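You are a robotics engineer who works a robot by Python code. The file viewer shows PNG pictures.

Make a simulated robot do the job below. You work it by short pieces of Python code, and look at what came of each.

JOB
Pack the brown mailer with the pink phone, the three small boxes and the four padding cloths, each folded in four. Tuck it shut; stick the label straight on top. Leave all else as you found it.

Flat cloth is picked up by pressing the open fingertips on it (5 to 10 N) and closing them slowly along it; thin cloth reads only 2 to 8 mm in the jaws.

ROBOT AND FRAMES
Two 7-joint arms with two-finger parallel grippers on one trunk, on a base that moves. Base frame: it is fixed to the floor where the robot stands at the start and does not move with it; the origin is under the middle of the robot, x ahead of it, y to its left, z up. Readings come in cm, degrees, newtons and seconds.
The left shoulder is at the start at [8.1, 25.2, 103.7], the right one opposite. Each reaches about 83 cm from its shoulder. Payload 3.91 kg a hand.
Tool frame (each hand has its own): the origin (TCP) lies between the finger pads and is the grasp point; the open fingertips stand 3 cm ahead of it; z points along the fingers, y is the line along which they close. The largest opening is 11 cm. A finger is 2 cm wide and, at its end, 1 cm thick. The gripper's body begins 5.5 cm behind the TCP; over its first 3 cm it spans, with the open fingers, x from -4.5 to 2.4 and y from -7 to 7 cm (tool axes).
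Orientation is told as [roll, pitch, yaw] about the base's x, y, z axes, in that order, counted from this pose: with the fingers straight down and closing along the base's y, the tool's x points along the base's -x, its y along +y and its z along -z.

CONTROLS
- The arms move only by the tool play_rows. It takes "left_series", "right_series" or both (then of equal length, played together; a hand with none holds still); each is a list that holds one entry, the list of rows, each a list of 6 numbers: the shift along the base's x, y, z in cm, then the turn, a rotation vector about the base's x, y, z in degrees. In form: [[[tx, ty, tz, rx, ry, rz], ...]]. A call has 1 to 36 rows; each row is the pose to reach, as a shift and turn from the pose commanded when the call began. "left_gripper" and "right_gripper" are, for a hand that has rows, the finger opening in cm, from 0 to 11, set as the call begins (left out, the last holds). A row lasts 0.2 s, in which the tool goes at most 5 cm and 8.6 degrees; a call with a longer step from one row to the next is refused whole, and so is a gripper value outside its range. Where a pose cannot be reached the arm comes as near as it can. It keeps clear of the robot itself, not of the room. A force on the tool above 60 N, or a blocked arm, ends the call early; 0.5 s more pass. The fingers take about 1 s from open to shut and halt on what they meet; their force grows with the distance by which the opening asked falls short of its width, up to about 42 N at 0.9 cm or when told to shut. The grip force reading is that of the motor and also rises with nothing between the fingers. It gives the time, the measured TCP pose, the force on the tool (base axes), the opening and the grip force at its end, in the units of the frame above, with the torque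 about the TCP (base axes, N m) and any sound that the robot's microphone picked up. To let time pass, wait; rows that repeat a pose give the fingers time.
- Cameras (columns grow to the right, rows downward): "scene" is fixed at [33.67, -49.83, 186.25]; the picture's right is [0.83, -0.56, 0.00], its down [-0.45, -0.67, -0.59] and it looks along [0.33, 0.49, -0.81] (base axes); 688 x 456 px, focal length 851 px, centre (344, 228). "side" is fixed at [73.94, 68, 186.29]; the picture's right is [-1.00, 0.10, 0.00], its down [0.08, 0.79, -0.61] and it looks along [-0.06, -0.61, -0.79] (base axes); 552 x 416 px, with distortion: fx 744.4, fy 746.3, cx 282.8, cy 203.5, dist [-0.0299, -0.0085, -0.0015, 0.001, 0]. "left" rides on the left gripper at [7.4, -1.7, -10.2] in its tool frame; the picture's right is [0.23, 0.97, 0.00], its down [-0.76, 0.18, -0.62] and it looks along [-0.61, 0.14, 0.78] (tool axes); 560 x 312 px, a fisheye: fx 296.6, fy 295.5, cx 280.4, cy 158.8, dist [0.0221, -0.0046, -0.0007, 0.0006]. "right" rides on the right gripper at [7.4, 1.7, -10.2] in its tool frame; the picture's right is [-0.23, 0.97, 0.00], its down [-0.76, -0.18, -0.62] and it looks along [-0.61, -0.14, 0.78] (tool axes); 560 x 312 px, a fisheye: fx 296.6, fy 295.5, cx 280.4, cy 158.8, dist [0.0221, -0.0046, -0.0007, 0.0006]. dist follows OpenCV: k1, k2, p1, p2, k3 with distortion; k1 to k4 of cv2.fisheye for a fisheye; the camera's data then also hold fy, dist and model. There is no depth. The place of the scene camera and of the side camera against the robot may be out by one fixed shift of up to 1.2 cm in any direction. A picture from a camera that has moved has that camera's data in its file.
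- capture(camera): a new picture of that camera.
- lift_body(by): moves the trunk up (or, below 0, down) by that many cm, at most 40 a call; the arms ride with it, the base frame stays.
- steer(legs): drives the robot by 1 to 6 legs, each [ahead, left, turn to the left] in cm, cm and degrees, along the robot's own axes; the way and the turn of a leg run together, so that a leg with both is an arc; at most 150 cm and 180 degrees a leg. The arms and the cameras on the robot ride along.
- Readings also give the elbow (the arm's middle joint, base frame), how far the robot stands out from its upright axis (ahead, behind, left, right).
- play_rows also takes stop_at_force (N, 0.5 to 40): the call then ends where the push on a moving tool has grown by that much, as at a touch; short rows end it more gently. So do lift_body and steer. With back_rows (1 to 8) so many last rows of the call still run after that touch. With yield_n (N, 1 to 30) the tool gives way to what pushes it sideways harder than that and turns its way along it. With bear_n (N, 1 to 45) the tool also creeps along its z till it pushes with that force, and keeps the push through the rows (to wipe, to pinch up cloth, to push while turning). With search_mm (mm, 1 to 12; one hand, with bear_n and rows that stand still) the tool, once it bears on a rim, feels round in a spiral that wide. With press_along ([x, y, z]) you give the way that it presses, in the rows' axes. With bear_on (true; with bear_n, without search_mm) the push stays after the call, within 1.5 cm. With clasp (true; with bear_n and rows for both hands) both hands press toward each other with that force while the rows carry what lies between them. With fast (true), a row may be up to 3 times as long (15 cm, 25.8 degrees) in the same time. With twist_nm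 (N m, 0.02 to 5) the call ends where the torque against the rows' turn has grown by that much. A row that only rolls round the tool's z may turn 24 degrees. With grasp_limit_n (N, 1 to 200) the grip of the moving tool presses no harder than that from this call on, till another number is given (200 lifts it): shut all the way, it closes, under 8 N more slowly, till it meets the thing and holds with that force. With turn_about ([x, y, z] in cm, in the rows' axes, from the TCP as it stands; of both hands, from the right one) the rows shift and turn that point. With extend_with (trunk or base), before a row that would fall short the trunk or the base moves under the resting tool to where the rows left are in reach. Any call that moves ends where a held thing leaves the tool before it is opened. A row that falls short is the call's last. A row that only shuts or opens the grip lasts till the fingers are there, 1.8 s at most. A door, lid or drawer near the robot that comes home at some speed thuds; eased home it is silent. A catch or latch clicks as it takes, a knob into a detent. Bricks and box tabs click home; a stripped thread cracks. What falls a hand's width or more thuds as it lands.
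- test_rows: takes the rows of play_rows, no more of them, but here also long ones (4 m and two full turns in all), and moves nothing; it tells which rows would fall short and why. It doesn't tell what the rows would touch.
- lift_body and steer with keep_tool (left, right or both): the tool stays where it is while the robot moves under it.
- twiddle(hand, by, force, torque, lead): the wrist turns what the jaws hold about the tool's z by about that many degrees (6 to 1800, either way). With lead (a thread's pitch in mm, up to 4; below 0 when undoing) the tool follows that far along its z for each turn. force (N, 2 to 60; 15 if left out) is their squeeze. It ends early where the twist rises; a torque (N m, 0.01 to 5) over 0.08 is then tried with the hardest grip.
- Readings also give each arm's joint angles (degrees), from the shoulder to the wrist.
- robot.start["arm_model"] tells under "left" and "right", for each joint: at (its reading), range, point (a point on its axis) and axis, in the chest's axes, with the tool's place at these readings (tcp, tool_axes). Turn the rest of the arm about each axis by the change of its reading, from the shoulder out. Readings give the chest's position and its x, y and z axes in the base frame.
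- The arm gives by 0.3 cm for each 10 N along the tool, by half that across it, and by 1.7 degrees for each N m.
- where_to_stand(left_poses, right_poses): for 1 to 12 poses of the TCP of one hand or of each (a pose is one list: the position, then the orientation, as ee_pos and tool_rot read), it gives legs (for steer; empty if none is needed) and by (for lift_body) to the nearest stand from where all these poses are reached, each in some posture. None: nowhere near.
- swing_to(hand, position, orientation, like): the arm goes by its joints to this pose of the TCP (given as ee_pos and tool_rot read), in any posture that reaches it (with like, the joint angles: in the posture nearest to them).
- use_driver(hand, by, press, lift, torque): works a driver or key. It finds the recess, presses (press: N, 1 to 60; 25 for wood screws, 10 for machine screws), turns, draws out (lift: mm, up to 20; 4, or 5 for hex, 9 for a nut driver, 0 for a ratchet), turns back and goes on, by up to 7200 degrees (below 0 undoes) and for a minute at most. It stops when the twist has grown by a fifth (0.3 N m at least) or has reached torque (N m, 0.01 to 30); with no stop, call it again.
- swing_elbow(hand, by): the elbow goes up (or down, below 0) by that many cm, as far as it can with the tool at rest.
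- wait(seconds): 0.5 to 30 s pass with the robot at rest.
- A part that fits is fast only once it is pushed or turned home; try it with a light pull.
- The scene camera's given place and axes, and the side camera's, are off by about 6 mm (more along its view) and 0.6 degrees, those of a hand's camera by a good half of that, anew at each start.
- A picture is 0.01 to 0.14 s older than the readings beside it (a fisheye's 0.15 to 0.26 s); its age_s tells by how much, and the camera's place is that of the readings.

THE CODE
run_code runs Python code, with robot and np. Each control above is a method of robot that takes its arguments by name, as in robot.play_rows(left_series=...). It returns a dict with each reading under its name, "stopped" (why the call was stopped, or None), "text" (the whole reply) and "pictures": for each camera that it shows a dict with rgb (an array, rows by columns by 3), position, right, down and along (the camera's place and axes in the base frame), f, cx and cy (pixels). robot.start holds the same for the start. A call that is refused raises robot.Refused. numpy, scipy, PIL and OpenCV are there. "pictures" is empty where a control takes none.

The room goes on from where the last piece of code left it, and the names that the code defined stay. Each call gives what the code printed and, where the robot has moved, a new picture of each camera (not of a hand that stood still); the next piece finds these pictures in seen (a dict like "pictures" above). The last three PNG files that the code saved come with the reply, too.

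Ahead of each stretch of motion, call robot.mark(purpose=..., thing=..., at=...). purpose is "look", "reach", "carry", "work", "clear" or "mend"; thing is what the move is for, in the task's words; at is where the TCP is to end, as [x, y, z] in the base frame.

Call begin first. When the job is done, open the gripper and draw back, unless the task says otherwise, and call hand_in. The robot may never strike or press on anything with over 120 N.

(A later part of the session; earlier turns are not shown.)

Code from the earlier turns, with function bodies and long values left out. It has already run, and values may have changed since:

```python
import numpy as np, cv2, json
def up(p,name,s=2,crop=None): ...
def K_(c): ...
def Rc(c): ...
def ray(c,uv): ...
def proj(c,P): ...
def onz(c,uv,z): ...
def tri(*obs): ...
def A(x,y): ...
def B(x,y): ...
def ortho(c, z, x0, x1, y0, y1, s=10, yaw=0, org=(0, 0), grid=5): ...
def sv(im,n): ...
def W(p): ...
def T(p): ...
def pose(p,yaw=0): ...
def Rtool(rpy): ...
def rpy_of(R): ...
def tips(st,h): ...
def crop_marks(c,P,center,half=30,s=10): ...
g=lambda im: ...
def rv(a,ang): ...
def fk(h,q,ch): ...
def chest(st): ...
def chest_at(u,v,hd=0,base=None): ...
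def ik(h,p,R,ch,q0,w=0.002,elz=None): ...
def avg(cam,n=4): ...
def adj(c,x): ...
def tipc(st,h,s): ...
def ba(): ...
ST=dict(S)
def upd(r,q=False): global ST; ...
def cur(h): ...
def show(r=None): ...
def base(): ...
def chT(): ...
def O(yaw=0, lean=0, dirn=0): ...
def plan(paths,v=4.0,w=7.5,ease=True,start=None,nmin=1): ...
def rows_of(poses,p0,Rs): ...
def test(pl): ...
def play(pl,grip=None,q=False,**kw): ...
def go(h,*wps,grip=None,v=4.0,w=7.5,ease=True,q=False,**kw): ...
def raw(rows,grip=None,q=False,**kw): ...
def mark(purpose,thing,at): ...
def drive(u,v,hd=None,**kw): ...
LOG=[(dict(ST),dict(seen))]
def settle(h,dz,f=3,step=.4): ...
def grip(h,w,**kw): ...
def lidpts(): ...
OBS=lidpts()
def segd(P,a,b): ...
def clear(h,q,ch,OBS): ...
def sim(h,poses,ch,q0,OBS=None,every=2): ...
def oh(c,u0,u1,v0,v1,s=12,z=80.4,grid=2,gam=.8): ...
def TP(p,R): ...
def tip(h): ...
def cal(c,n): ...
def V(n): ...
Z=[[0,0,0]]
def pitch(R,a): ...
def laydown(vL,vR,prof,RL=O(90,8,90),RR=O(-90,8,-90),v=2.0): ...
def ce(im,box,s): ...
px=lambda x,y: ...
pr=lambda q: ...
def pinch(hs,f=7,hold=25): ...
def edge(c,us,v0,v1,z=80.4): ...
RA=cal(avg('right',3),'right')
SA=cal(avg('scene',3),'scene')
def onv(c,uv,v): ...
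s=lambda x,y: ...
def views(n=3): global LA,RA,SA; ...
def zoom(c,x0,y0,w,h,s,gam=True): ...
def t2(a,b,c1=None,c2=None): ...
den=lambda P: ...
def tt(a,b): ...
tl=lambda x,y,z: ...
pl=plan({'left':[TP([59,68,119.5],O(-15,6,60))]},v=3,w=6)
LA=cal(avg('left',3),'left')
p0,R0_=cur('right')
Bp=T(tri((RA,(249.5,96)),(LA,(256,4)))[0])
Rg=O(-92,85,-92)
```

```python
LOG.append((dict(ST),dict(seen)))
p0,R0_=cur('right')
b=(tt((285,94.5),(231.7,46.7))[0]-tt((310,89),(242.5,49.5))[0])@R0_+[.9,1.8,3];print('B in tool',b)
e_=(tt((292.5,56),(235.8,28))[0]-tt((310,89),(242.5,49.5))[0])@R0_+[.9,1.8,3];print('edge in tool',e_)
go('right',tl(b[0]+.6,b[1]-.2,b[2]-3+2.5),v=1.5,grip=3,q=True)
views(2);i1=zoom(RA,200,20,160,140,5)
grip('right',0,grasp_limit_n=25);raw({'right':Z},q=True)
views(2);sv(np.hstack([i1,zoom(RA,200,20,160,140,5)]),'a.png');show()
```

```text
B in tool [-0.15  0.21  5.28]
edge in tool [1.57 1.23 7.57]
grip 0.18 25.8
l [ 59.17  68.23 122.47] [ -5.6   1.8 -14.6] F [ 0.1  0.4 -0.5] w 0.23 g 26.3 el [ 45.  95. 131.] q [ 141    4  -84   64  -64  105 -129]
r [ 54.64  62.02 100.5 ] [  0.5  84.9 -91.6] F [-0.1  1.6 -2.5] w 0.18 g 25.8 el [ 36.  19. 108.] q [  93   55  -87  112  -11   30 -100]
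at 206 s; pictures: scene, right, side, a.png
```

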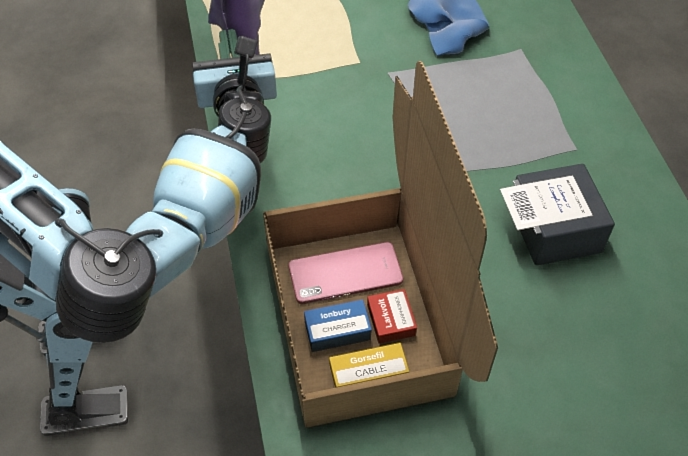

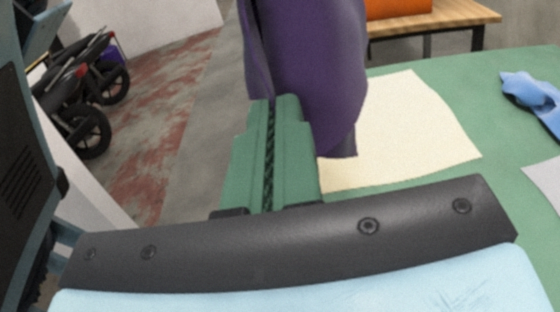

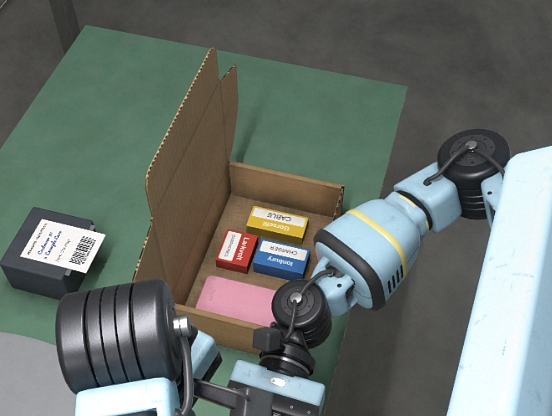

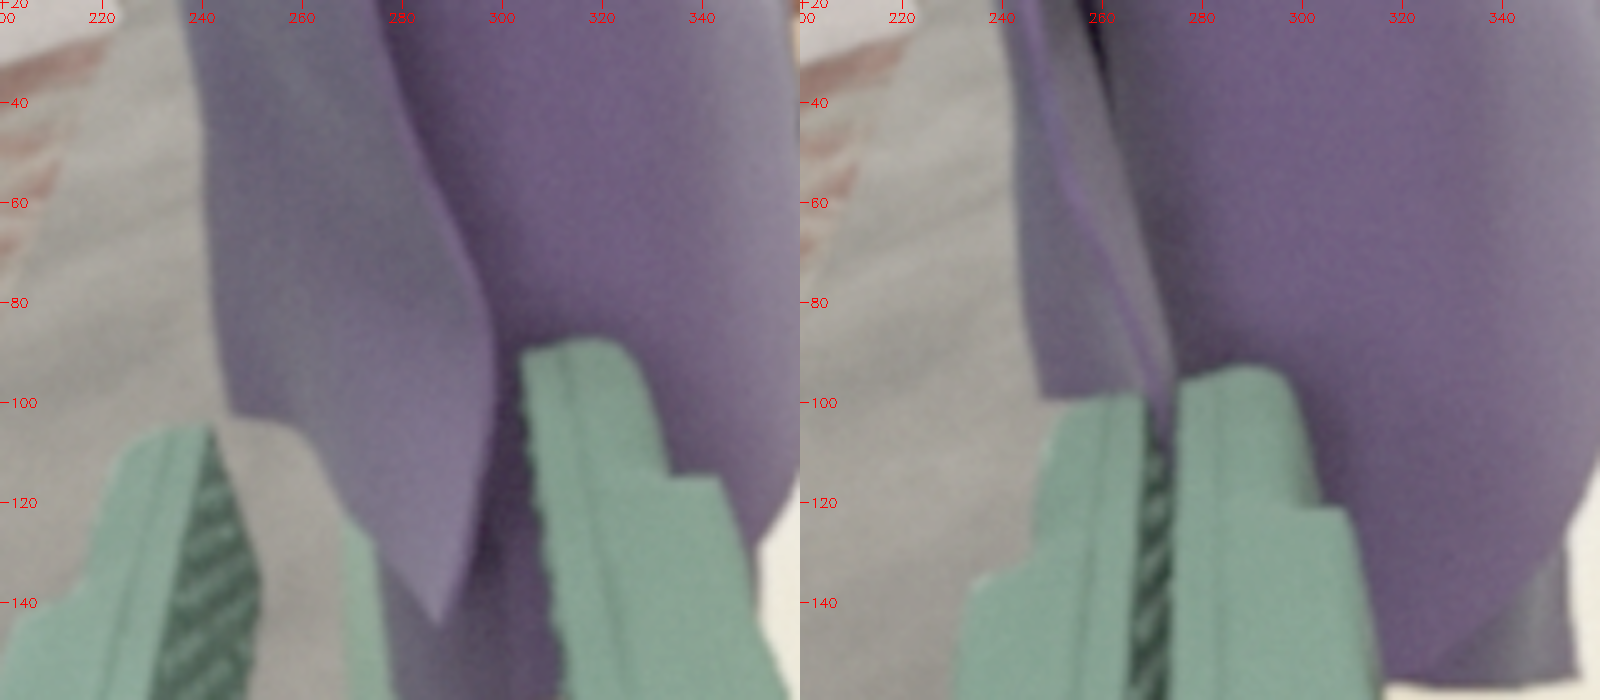

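```python
LOG.append((dict(ST),dict(seen)))
def tipd(pl): return [round(float(np.linalg.norm((a[0]+3*a[1][:,2])-(b[0]+3*b[1][:,2]))),1) for a,b in zip(pl['left'],pl['right'])]
mark('mend','purple cloth',[65,50,110])
pl=plan({'left':[TP([61,70.5,116.5],O(30,8,70)),TP([63.5,72,110],O(70,10,85)),TP([65.5,72.5,104],O(90,10,90))],
         'right':[TP([58,58,102],O(-91,65,-91)),TP([62,52.8,105],O(-90,42,-90)),TP([65.5,51.7,106],O(-90,25,-90))]},v=3)
print(tipd(pl))
if 'every row' in test(pl): play(pl,q=True)
upd(robot.wait(seconds=.5))
```

```text
[19.9, 19.8, 19.7, 19.6, 19.5, 19.4, 19.4, 19.4, 19.4, 19.6, 19.7, 19.9, 19.9, 20.2, 20.6, 20.9]
16 rows: every row is in reach
t 210.2 stopped: None
l [ 65.48  73.04 107.02] [-0.1  9.9 89.7] F [ 0.4  0.4 -0.3] w 0.23 g 26.6 el [ 47. 101. 126.] q [ 134   15 -102   75  -65   80  -33]
r [ 65.48  50.44 108.81] [  0.1  25.1 -89.9] F [ 0.5  0.5 -0.9] w 0.18 g 25.6 el [ 40.  25. 127.] q [ 143   41 -116   86  -48   70  -55]
at 210 s; pictures: scene, right, left, side
```

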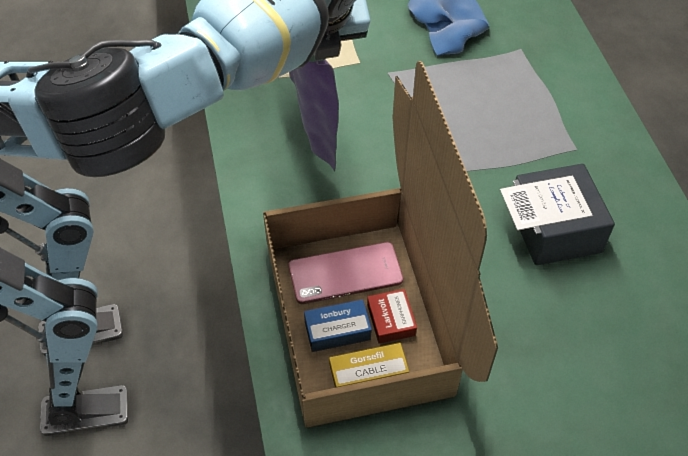

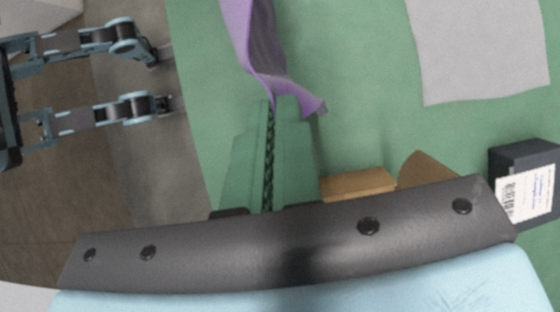

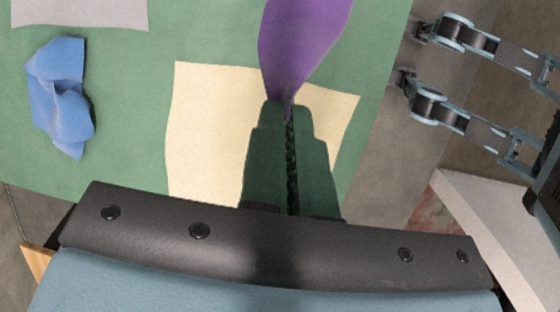

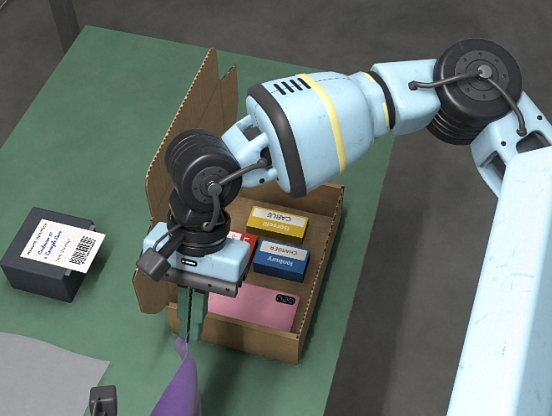

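```python
LOG.append((dict(ST),dict(seen)))
views();LA=cal(avg('left',3),'left');DA=cal(avg('side',3),'side')
sv(np.hstack([zoom(RA,200,0,150,140,5),zoom(LA,230,0,140,140,5),zoom(SA,270,50,80,140,5)]),'a.png')
print(t2((327,112),(335,168)))
```

```text
(array([68.5, 49.2, 84.9]), np.float64(0.66))
at 212 s; pictures: a.png
```

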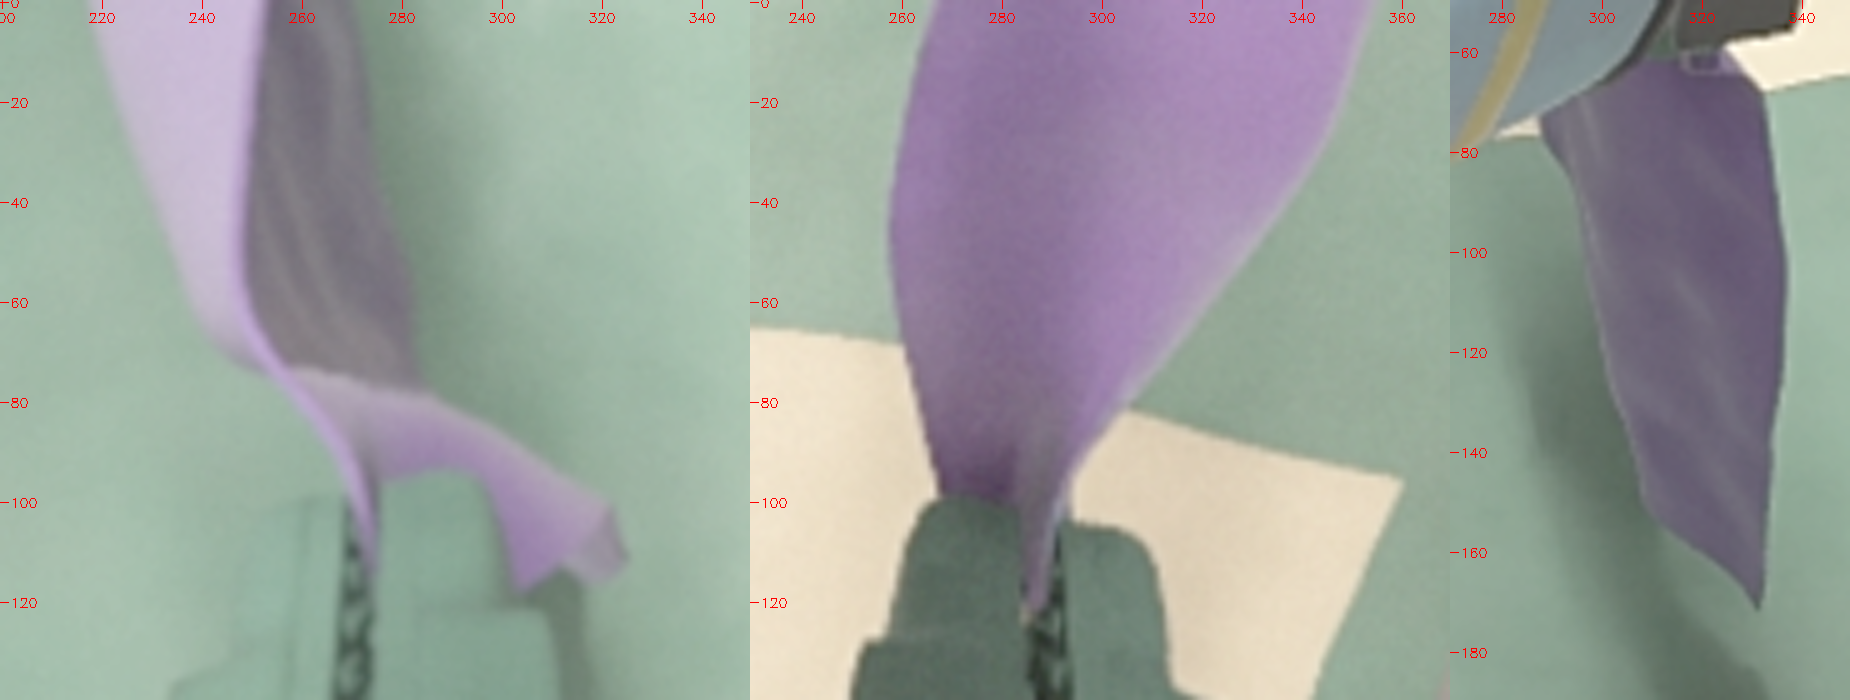

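```python
mark('work','purple cloth',[54,50,94])
RLh,RRh=O(90,10,90),O(-90,25,-90)
prof=[(66.3,104.6),(64,102.2),(58.5,96.5),(53.8,91.6)]
pl=plan({'left':[TP([u,73.0,z-2.2],RLh) for u,z in prof],'right':[TP([u,51.1,z],RRh) for u,z in prof]},v=2)
if 'every row' in test(pl): play(pl)
views();LA=cal(avg('left',3),'left')
sv(np.hstack([oh(RA,48,74,42,66,22,gam=.7),oh(LA,48,74,58,82,22,gam=.7),oh(SA,48,74,44,78,22,gam=.7)]),'a.png')
```

```text
12 rows: every row is in reach
t 214.7 stopped: None
  > left joints allow a turn about the tool's z of: [160.0, -200.0]
  > right joints allow a turn about the tool's z of: [220.0, -130.0]
l [53.76 73.49 92.33] [-0.1 10.  90.2] F [ 0.3  0.2 -0.4] w 0.23 g 26.5 el [ 47. 105. 122.] q [ 128   22 -113  108  -82   59   -8]
r [53.84 49.82 94.31] [ -0.1  25.1 -90.2] F [ 0.5  0.7 -0.6] w 0.18 g 25.8 el [ 36.  19. 122.] q [ 137   55 -125  117  -69   50  -41]
at 215 s; pictures: scene, right, left, side, a.png
```

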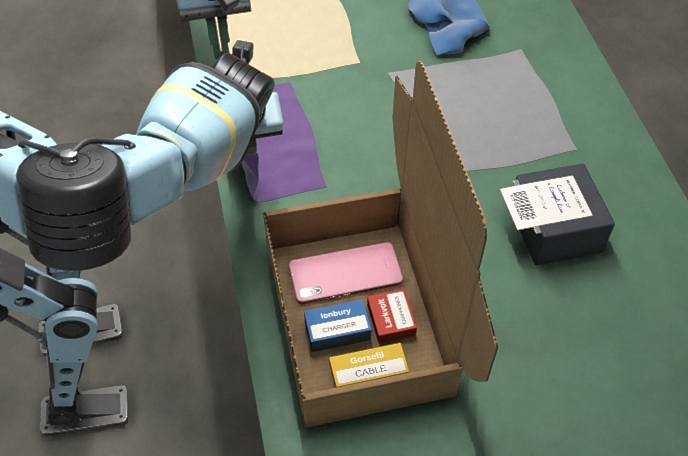

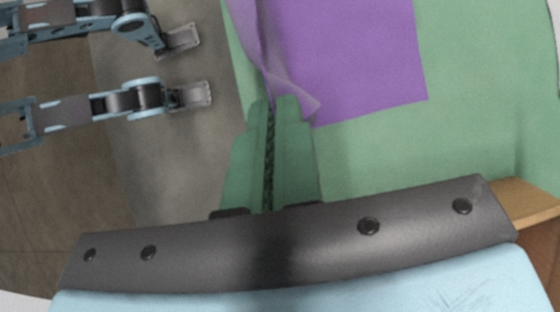

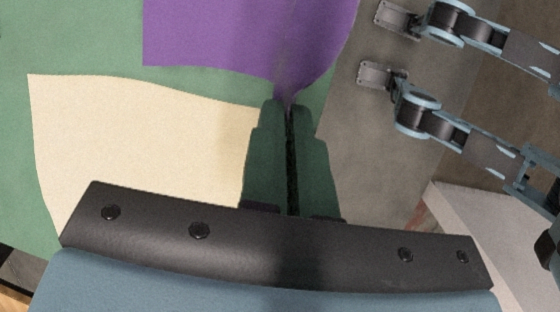

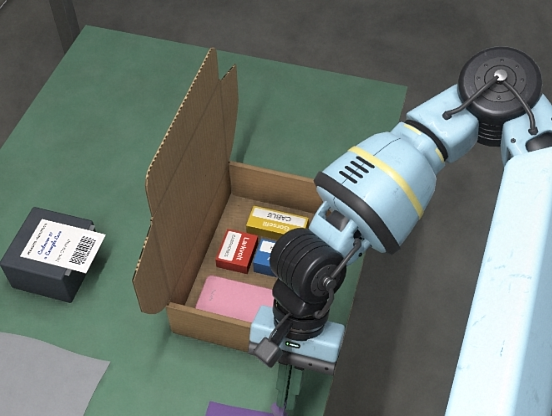

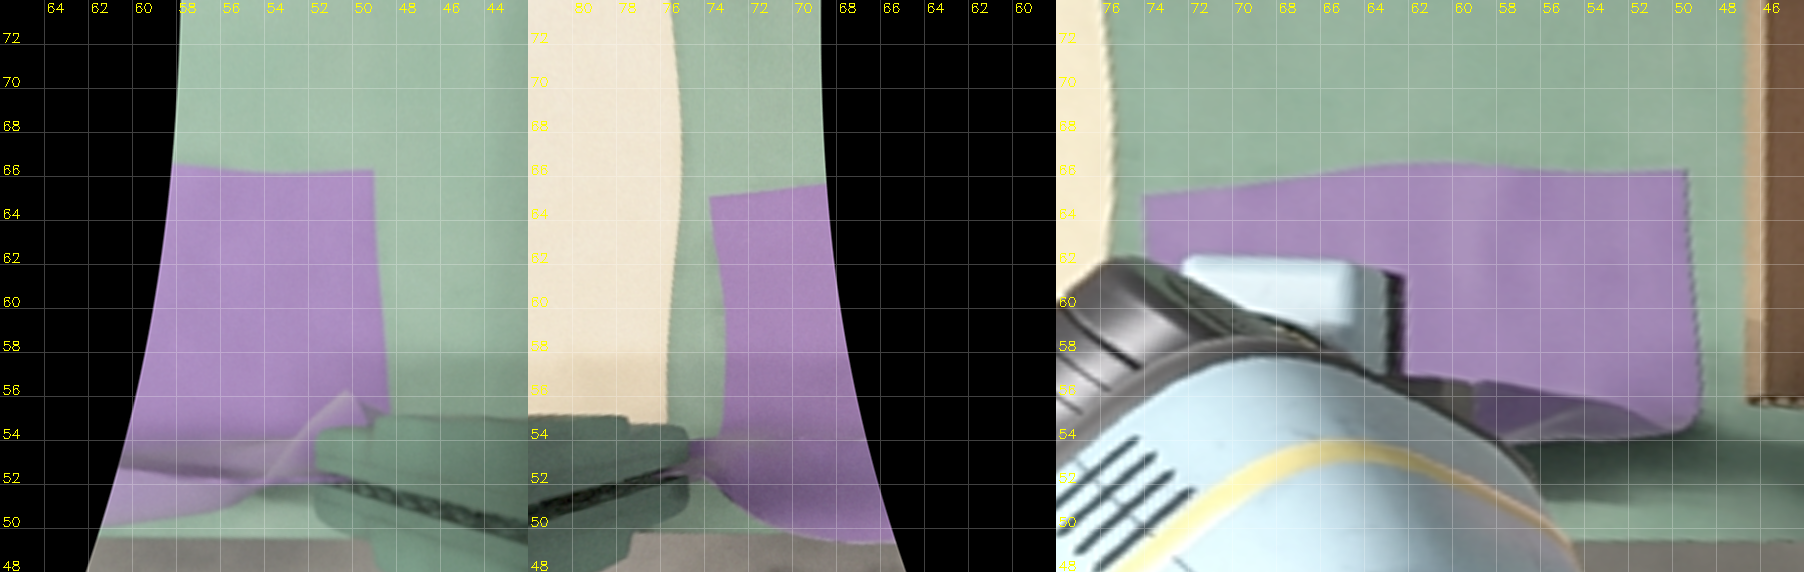

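```python
LOG.append((dict(ST),dict(seen)))
mark('work','purple cloth',[64.6,49.3,84.6])
pl=plan({'left':[TP([56.5,73,88.6],pitch(RLh,4)),TP([59.4,73,85.8],pitch(RLh,10)),TP([61.3,72.9,81.9],pitch(RLh,18))],
         'right':[TP([57,51,91.1],pitch(RRh,3)),TP([61,50.9,87.6],pitch(RRh,7)),TP([63.9,50.8,82.2],pitch(RRh,12))]},v=1.6)
sim('right',pl['right'],chT(),ST['right_joint angles'],OBS,4)
if 'every row' in test(pl): play(pl)
views();LA=cal(avg('left',3),'left')
sv(np.hstack([oh(RA,48,74,42,66,22,gam=.7),oh(LA,48,74,58,82,22,gam=.7),oh(SA,48,74,44,78,22,gam=.7)]),'a.png')
```

```text
0 [54.5 49.8 94.3] err 0.0 [ 137   54 -124  115  -67   50  -42] ('hand', np.float64(14.0), array([ 36.27,  19.24, 121.86]))
4 [59.5 49.7 92.3] err 0.0 [ 130   47 -121  100  -58   55  -52] ('hand', np.float64(8.2), array([ 39.71,  22.09, 120.27]))
8 [63.1 49.6 87.8] err 0.0 [ 121   40 -119   84  -53   59  -61] ('hand', np.float64(3.9), array([ 42.7 ,  25.26, 117.02]))
11 [64.5 49.5 84.9] err 0.0 [ 116   36 -118   75  -50   61  -65] ('hand', np.float64(2.1), array([ 44.02,  27.19, 114.76]))
12 rows: every row is in reach
t 217.7 stopped: None
  > left joints allow a turn about the tool's z of: [130.0, -230.0]
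  > right joints allow a turn about the tool's z of: [250.0, -110.0]
l [62.24 73.44 84.68] [18.2  9.6 93. ] F [-0.1 -0.  -0.6] w 0.23 g 25.6 el [ 49.  99. 112.] q [ 111   11 -108   65  -64   74  -41]
r [64.47 49.55 84.9 ] [-13.   24.5 -95.5] F [ 0.2  0.1 -0.5] w 0.18 g 25.2 el [ 44.  27. 115.] q [ 116   36 -117   75  -51   61  -65]
at 218 s; pictures: scene, right, left, side, a.png
```

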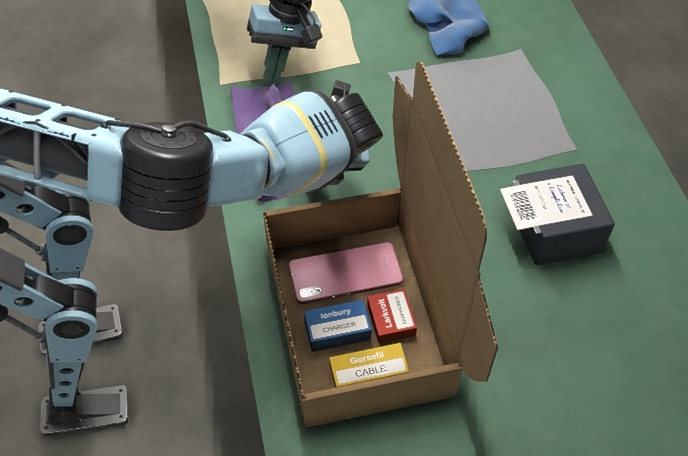

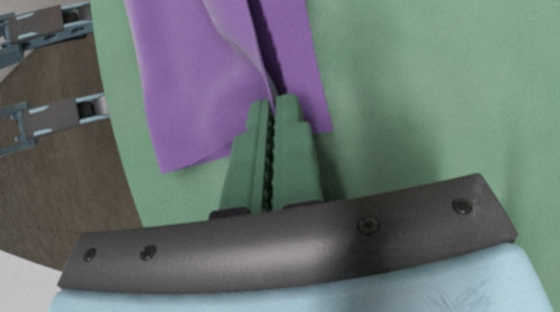

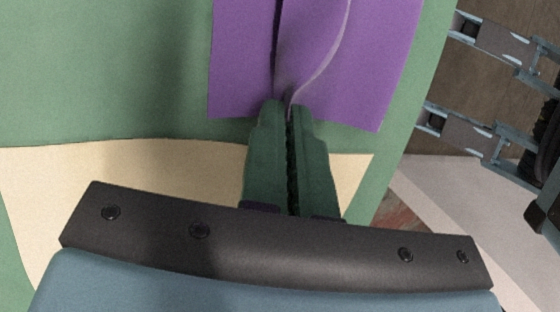

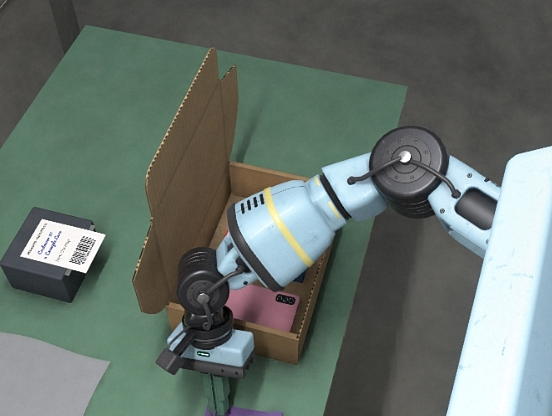

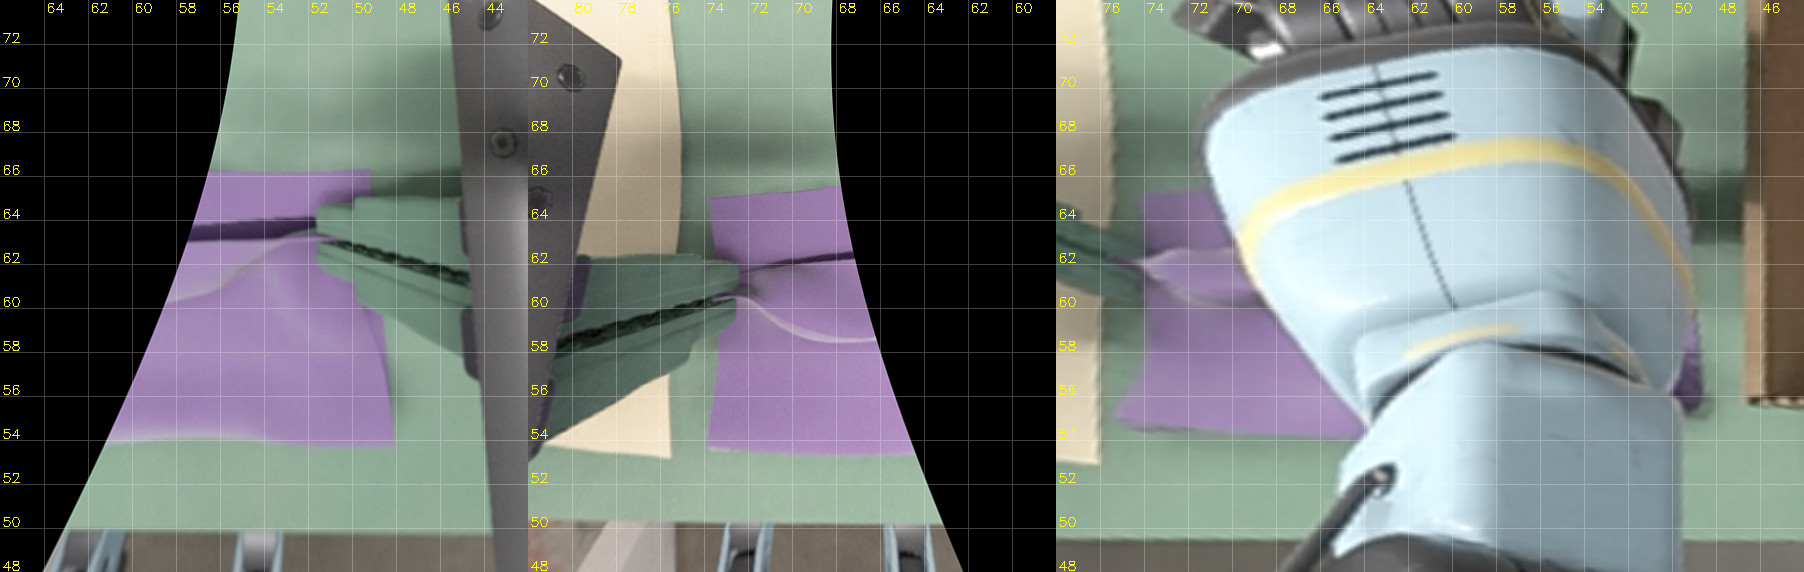

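```python
LOG.append((dict(ST),dict(seen)))
mark('clear','purple cloth',[63,50,95])
raw({'left':Z,'right':Z},grip={'left':3.2,'right':2.6},q=True)
pl=plan({'left':[TP([62.6,73.2,84.5],pitch(RLh,16)),TP([63,74,90],O(80,10,90)),TP([63,72,92],O(50,8,90))],
         'right':[TP([65.2,50.6,84.5],pitch(RRh,6)),TP([63,50.5,90],O(-85,22,-100)),TP([58,50,92],O(-60,15,-130))]},v=2.5)
if 'every row' in test(pl): play(pl,{'left':5.5,'right':5.5})
views();LA=cal(avg('left',3),'left')
sv(np.hstack([oh(RA,48,74,42,66,22,gam=.7),oh(LA,48,74,56,80,22,gam=.7),oh(SA,48,74,44,78,22,gam=.7)]),'a.png')
```

```text
10 rows: every row is in reach
t 221.0 stopped: None
  > left joints allow a turn about the tool's z of: [100.0, -260.0]
  > right joints allow a turn about the tool's z of: [230.0, -110.0]
l [63.02 72.41 94.91] [-5.1  6.2 49.7] F [ 0.4  0.7 -0.5] w 5.54 g 0.1 el [ 48. 101. 120.] q [ 124   16 -106   84  -76   70  -65]
r [57.47 49.46 94.82] [ 14.1   4.8 -59.5] F [ 0.8  0.2 -0.3] w 5.49 g 0.1 el [ 38.  22. 124.] q [ 138   48 -124  116  -87   55  -56]
at 221 s; pictures: scene, right, left, side, a.png
```

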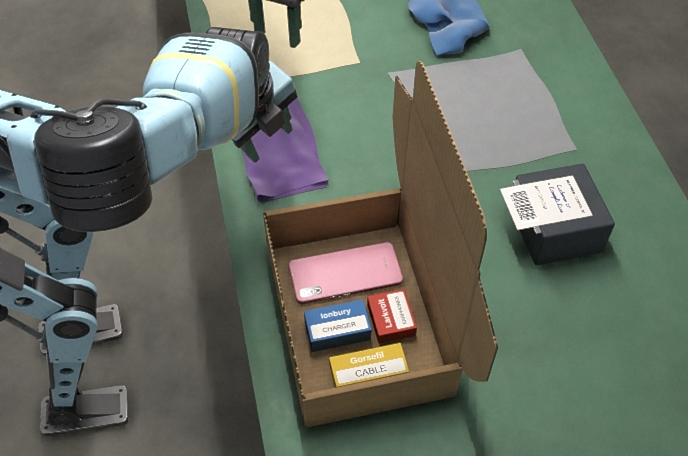

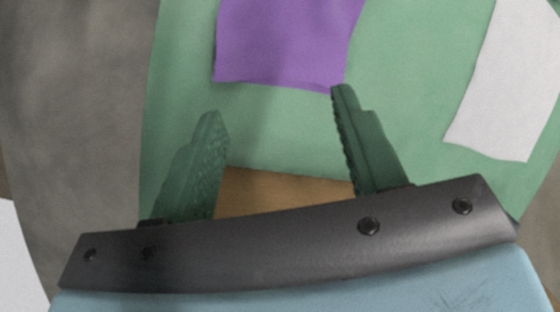

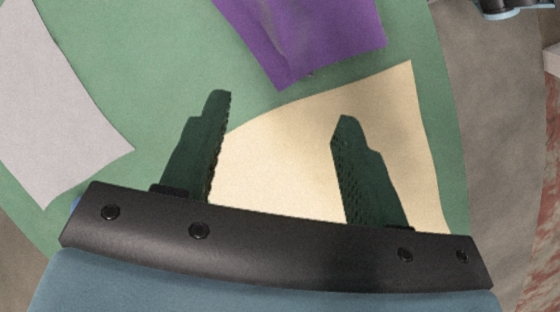

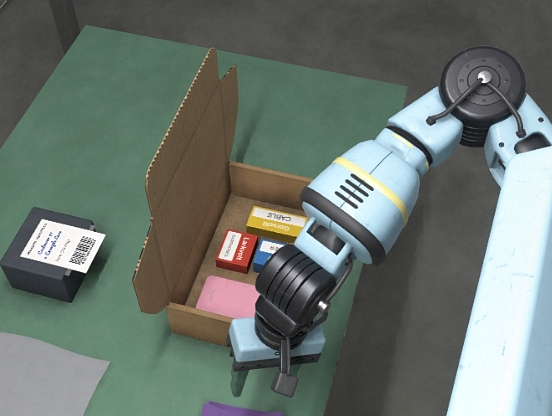

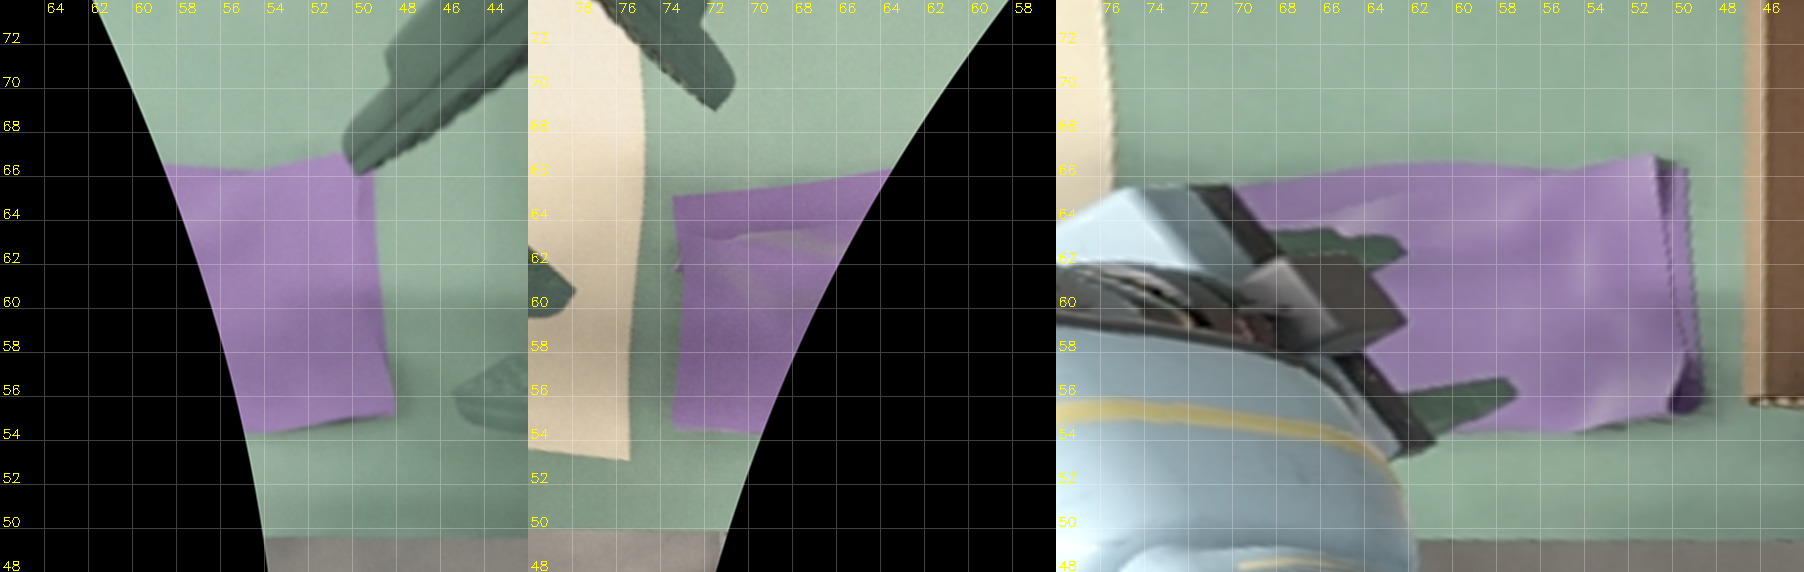

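```python
LOG.append((dict(ST),dict(seen)))
mark('reach','purple cloth',[55,60.6,83.5])
drive(14.5,69.7)
RC,RM=O(0,32,180),O(0,10,0)
vm=60.6
pl=plan({'left':[TP([67,66,90],O(20,9,30)),TP([64.6,vm,84.5],RM)],'right':[TP([56,54,89],O(-25,25,-165)),TP([56.9,vm,84.5],RC)]},v=3)
def handpts(h,p,R):
    sy=1.7 if h=='right' else -1.7
    S_=[(np.array([x,y,z]),r) for x,y,z,r in [(0,0,1.5,1.6),(0,0,-2,2),(-1,5,-7,2.6),(-1,-5,-7,2.6),(-1,0,-7,3),(0,5,-9.5,2.6),(0,-5,-9.5,2.6),(-3,0,-9.5,2.5),(0,0,-13,4.2),(0,0,-19,5),(8.2,sy,-11.2,2.4),(5,sy/2,-12.5,1)]]
    return np.array([p+R@a for a,r in S_]),np.array([r for a,r in S_])
def gap(pl):
    o=[]
    for a,b in zip(pl['left'],pl['right']):
        P,r=handpts('left',*a);Q,s=handpts('right',*b);o.append(round(float((np.linalg.norm(P[:,None]-Q[None],axis=2)-r[:,None]-s[None]).min()),1))
    return o
print(gap(pl))
if 'every row' in test(pl) and min(gap(pl))>1.5: play(pl,{'left':5.5,'right':5.5})
```

```text
t 222.2 stopped: None
l [68.15 72.43 94.81] [-5.   6.2 50. ] F [ 0.9  0.5 -0.5] w 5.54 g 0.0 el [ 53. 101. 120.] q [ 124   16 -106   84  -76   70  -65]
r [62.66 49.4  94.75] [ 14.    4.9 -59.5] F [ 0.5  0.1 -0.2] w 5.49 g 0.0 el [ 43.  22. 124.] q [ 138   48 -124  116  -87   55  -56]
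base (array([14.48, 69.65]), 0.3999999999999986) [59.0, 28.0, 39.0, 56.0]
[8.8, 9.9, 9.0, 8.0, 7.1, 6.2, 5.2, 4.6, 3.7, 2.5, 2.3]
11 rows: every row is in reach
t 225.0 stopped: None
  > left joints allow a turn about the tool's z of: [50.0, -240.0]
  > right joints allow a turn about the tool's z of: [280.0, -140.0]
l [65.02 60.62 87.53] [ 0.1 10.1 -0.1] F [ 0.   0.4 -0.3] w 5.54 g 0.0 el [ 53.  86. 113.] q [ 112  -10 -104   55  -75   82 -117]
r [55.2  60.64 87.12] [ -0.2 -32.2   0.1] F [0.7 0.7 0. ] w 5.49 g 0.0 el [ 53.  37. 121.] q [ 128   18 -129  132 -135   73  -52]
at 225 s; pictures: scene, right, left, side
```

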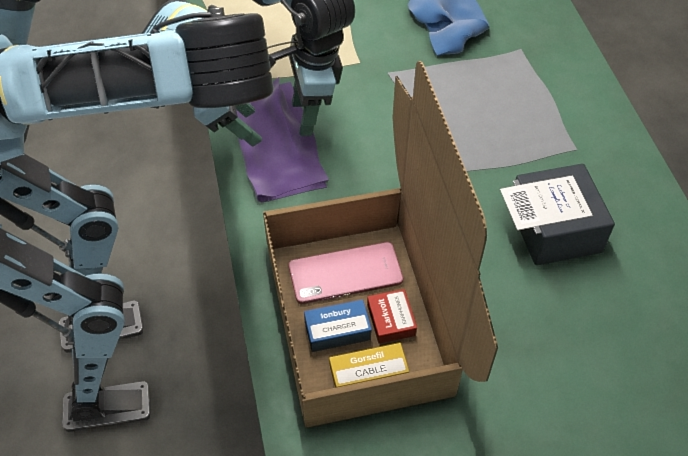

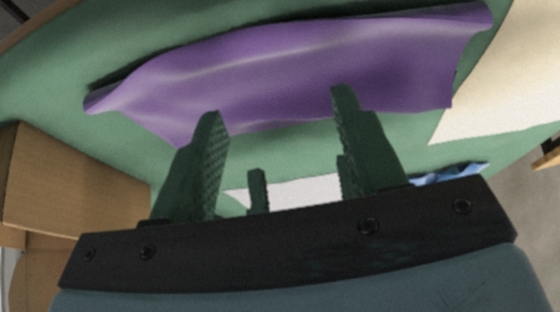

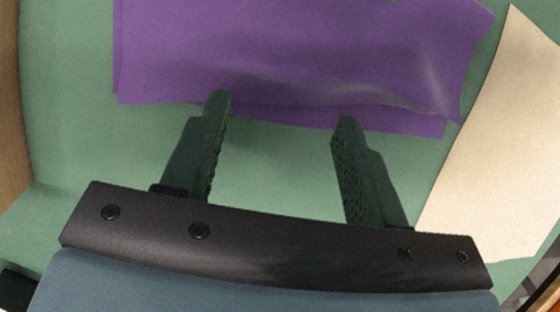

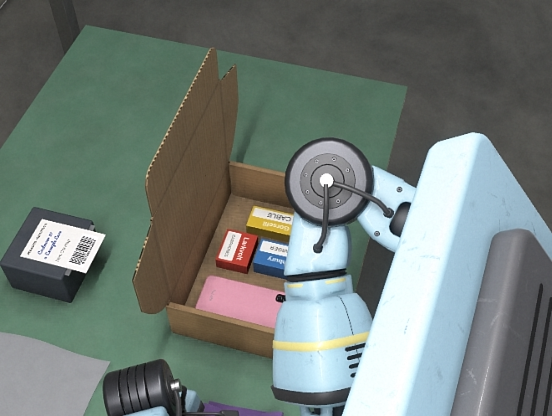

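```python
show()
LOG.append((dict(ST),dict(seen)))
views();LA=cal(avg('left',3),'left')
sv(np.hstack([oh(RA,50,70,46,76,28,z=81.2,gam=.6),oh(LA,50,70,46,76,28,z=80.7,gam=.6)]),'a.png')
```

```text
l [65.02 60.62 87.53] [ 0.1 10.1 -0.1] F [ 0.   0.4 -0.3] w 5.54 g 0.0 el [ 53.  86. 113.] q [ 112  -10 -104   55  -75   82 -117]
r [55.2  60.64 87.12] [ -0.2 -32.2   0.1] F [0.7 0.7 0. ] w 5.49 g 0.0 el [ 53.  37. 121.] q [ 128   18 -129  132 -135   73  -52]
at 225 s; pictures: a.png
```

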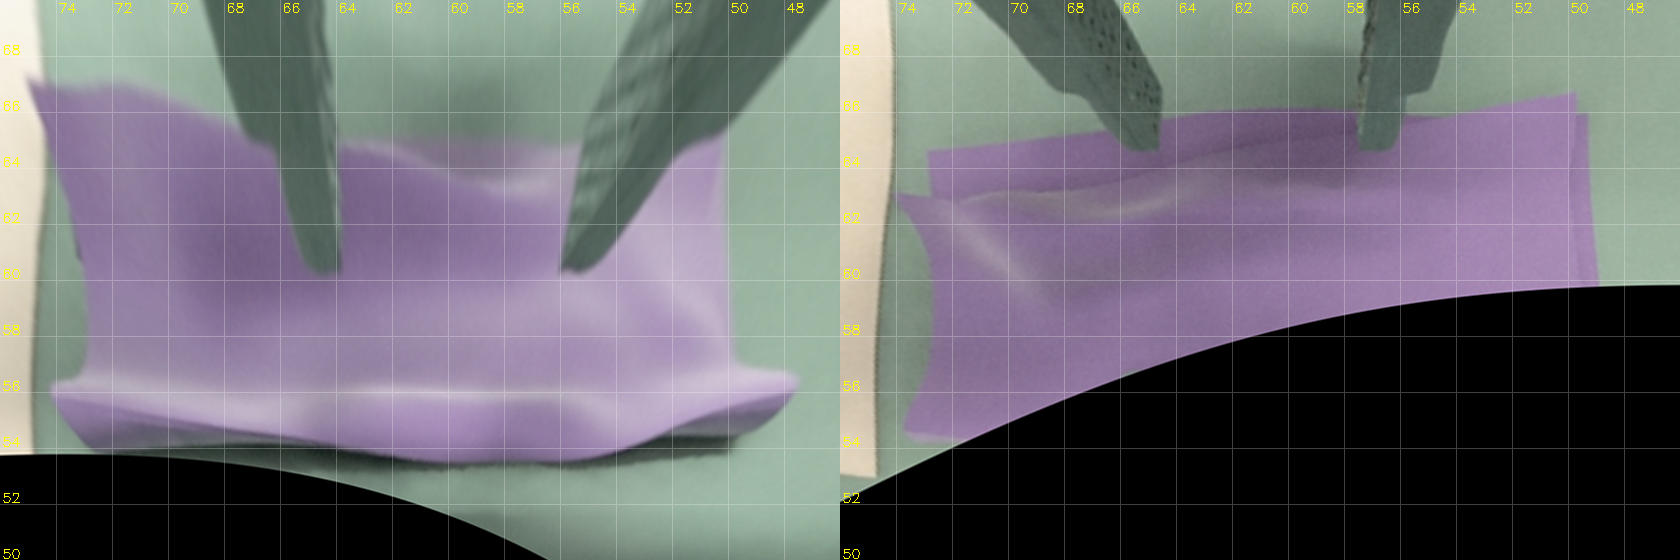

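```python
RC,RM=O(0,35,180),O(0,16,0)
vm=60.6
pl=plan({'left':[TP([62.9,vm,81.3],RM)],'right':[TP([56.7,vm,81.6],RC)]},v=1.5)
print(gap(pl))
def pinch(hs,f=7,hold=25):
    raw({h:Z*3 for h in hs},bear_n=f,press_along=[0,0,-1],q=True);print('pressed',[tip(h) for h in hs],[T(ST[h+'_ft_force']) for h in hs])
    r=raw({h:Z for h in hs},grip={h:0 for h in hs},bear_n=f,press_along=[0,0,-1],grasp_limit_n=7.5,q=True)
    print('pinched',[(ST[h+'_width'],ST[h+'_grip_force']) for h in hs],r['stopped'],r['t'])
    r=raw({h:Z*2 for h in hs},grip={h:0 for h in hs},grasp_limit_n=hold,q=True)
    print('held',[(ST[h+'_width'],ST[h+'_grip_force']) for h in hs]);return r
if 'every row' in test(pl) and min(gap(pl))>1.5:
    play(pl,q=True)
    mark('work','purple cloth',[55,vm,83.3])
    pinch(['left','right'],7,40);show()
    views();LA=cal(avg('left',3),'left')
    sv(np.hstack([zoom(RA,100,0,380,170,2.4),zoom(LA,100,0,380,170,2.4)]),'a.png')
```

```text
[2.5, 2.7, 3.0, 3.1]
4 rows: every row is in reach
pressed [array([62.9 , 60.57, 80.77]), array([56.68, 60.6 , 81.03])] [array([-0.56,  1.18,  7.4 ]), array([1.16, 0.88, 3.1 ])]
pinched [(1.38, 5.4), (1.48, 7.5)] None 230.6
held [(0.83, 18.5), (0.31, 42.2)]
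l [63.65 60.61 83.76] [-0.1 15.8  0.1] F [-0.8  2.1  9.1] w 0.83 g 18.5 el [ 52.  85. 110.] q [ 106  -12 -105   48  -74   83 -122]
r [54.94 60.66 83.49] [  0.3 -35.3  -0.2] F [0.7 1.2 7.7] w 0.31 g 42.2 el [ 53.  38. 117.] q [ 122   16 -132  130 -144   76  -48]
at 231 s; pictures: scene, right, left, side, a.png
```

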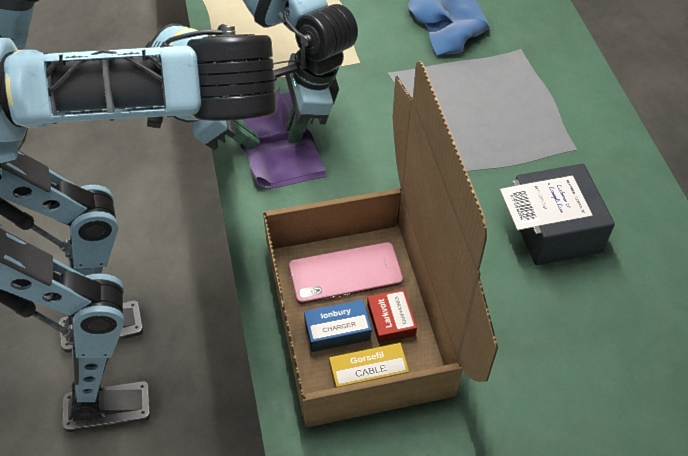

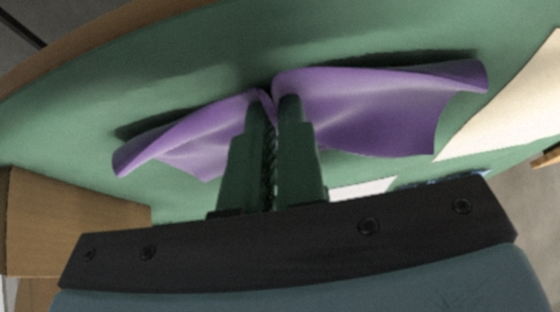

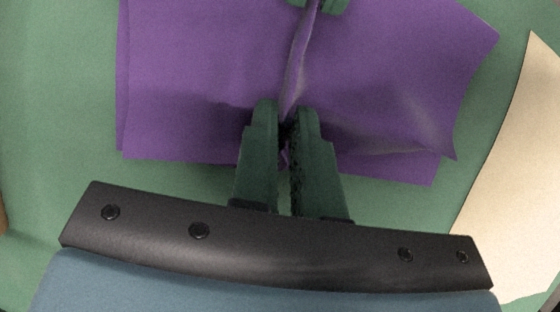

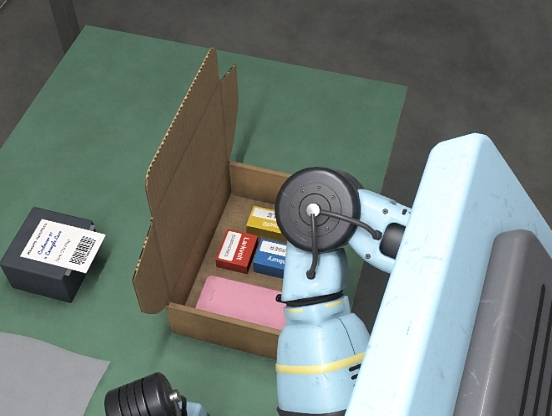

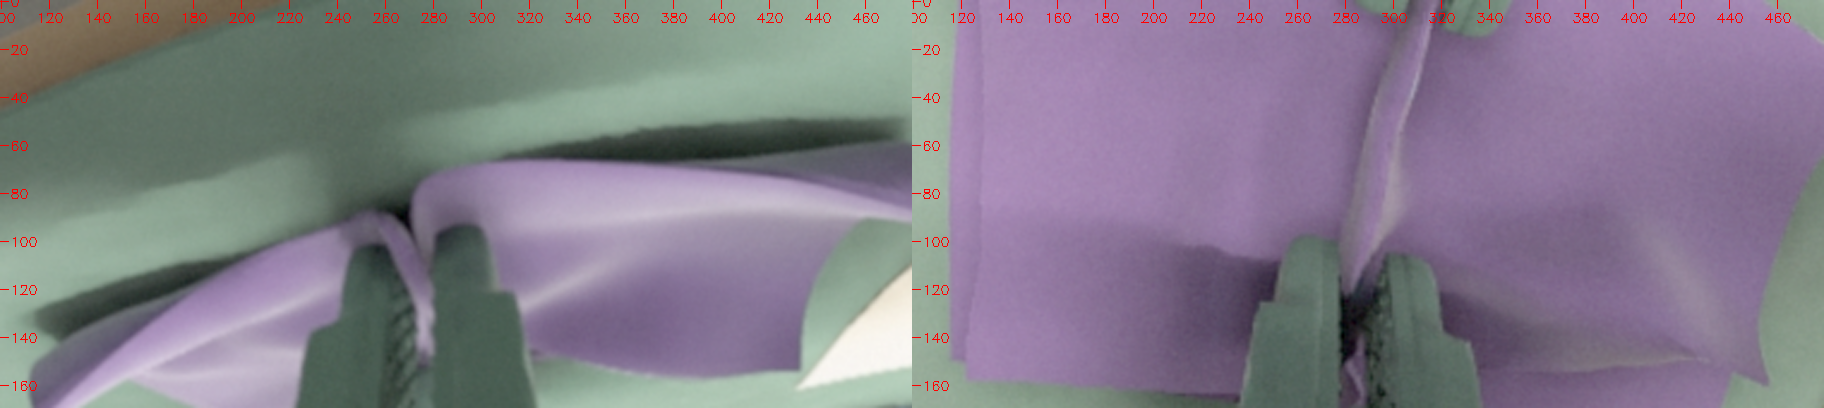

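```python
LOG.append((dict(ST),dict(seen)))
raw({'left':Z*2,'right':Z*2},grip={'left':0,'right':0},grasp_limit_n=200,q=True);print(ST['left_width'],ST['left_grip_force'],ST['right_width'])
pl=plan({'left':[TP([62.9,vm,93.3],RM)],'right':[TP([56.7,vm,93.5],RC)]},v=1.6)
if 'every row' in test(pl): play(pl)
views();LA=cal(avg('left',3),'left')
sv(np.hstack([zoom(RA,150,0,260,170,3),zoom(LA,150,0,260,170,3)]),'a.png')
sv(zoom(SA,220,40,130,130,6),'b.png')
```

```text
0.52 5.7 0.31
10 rows: every row is in reach
t 234.1 stopped: None
  > left joints allow a turn about the tool's z of: [50.0, -200.0]
  > right joints allow a turn about the tool's z of: [260.0, -140.0]
l [63.74 60.55 95.81] [-0.1 15.9 -0.1] F [-1.2  0.7 -0.7] w 0.36 g 42.4 el [ 53.  87. 117.] q [ 117  -10  -98   55  -69   92 -117]
r [54.97 60.55 95.71] [ -0.2 -34.9   0.2] F [ 1.8  1.  -0.3] w 0.31 g 42.2 el [ 50.  35. 127.] q [ 138   22 -121  138 -124   76  -57]
at 234 s; pictures: scene, right, left, side, a.png, b.png
```

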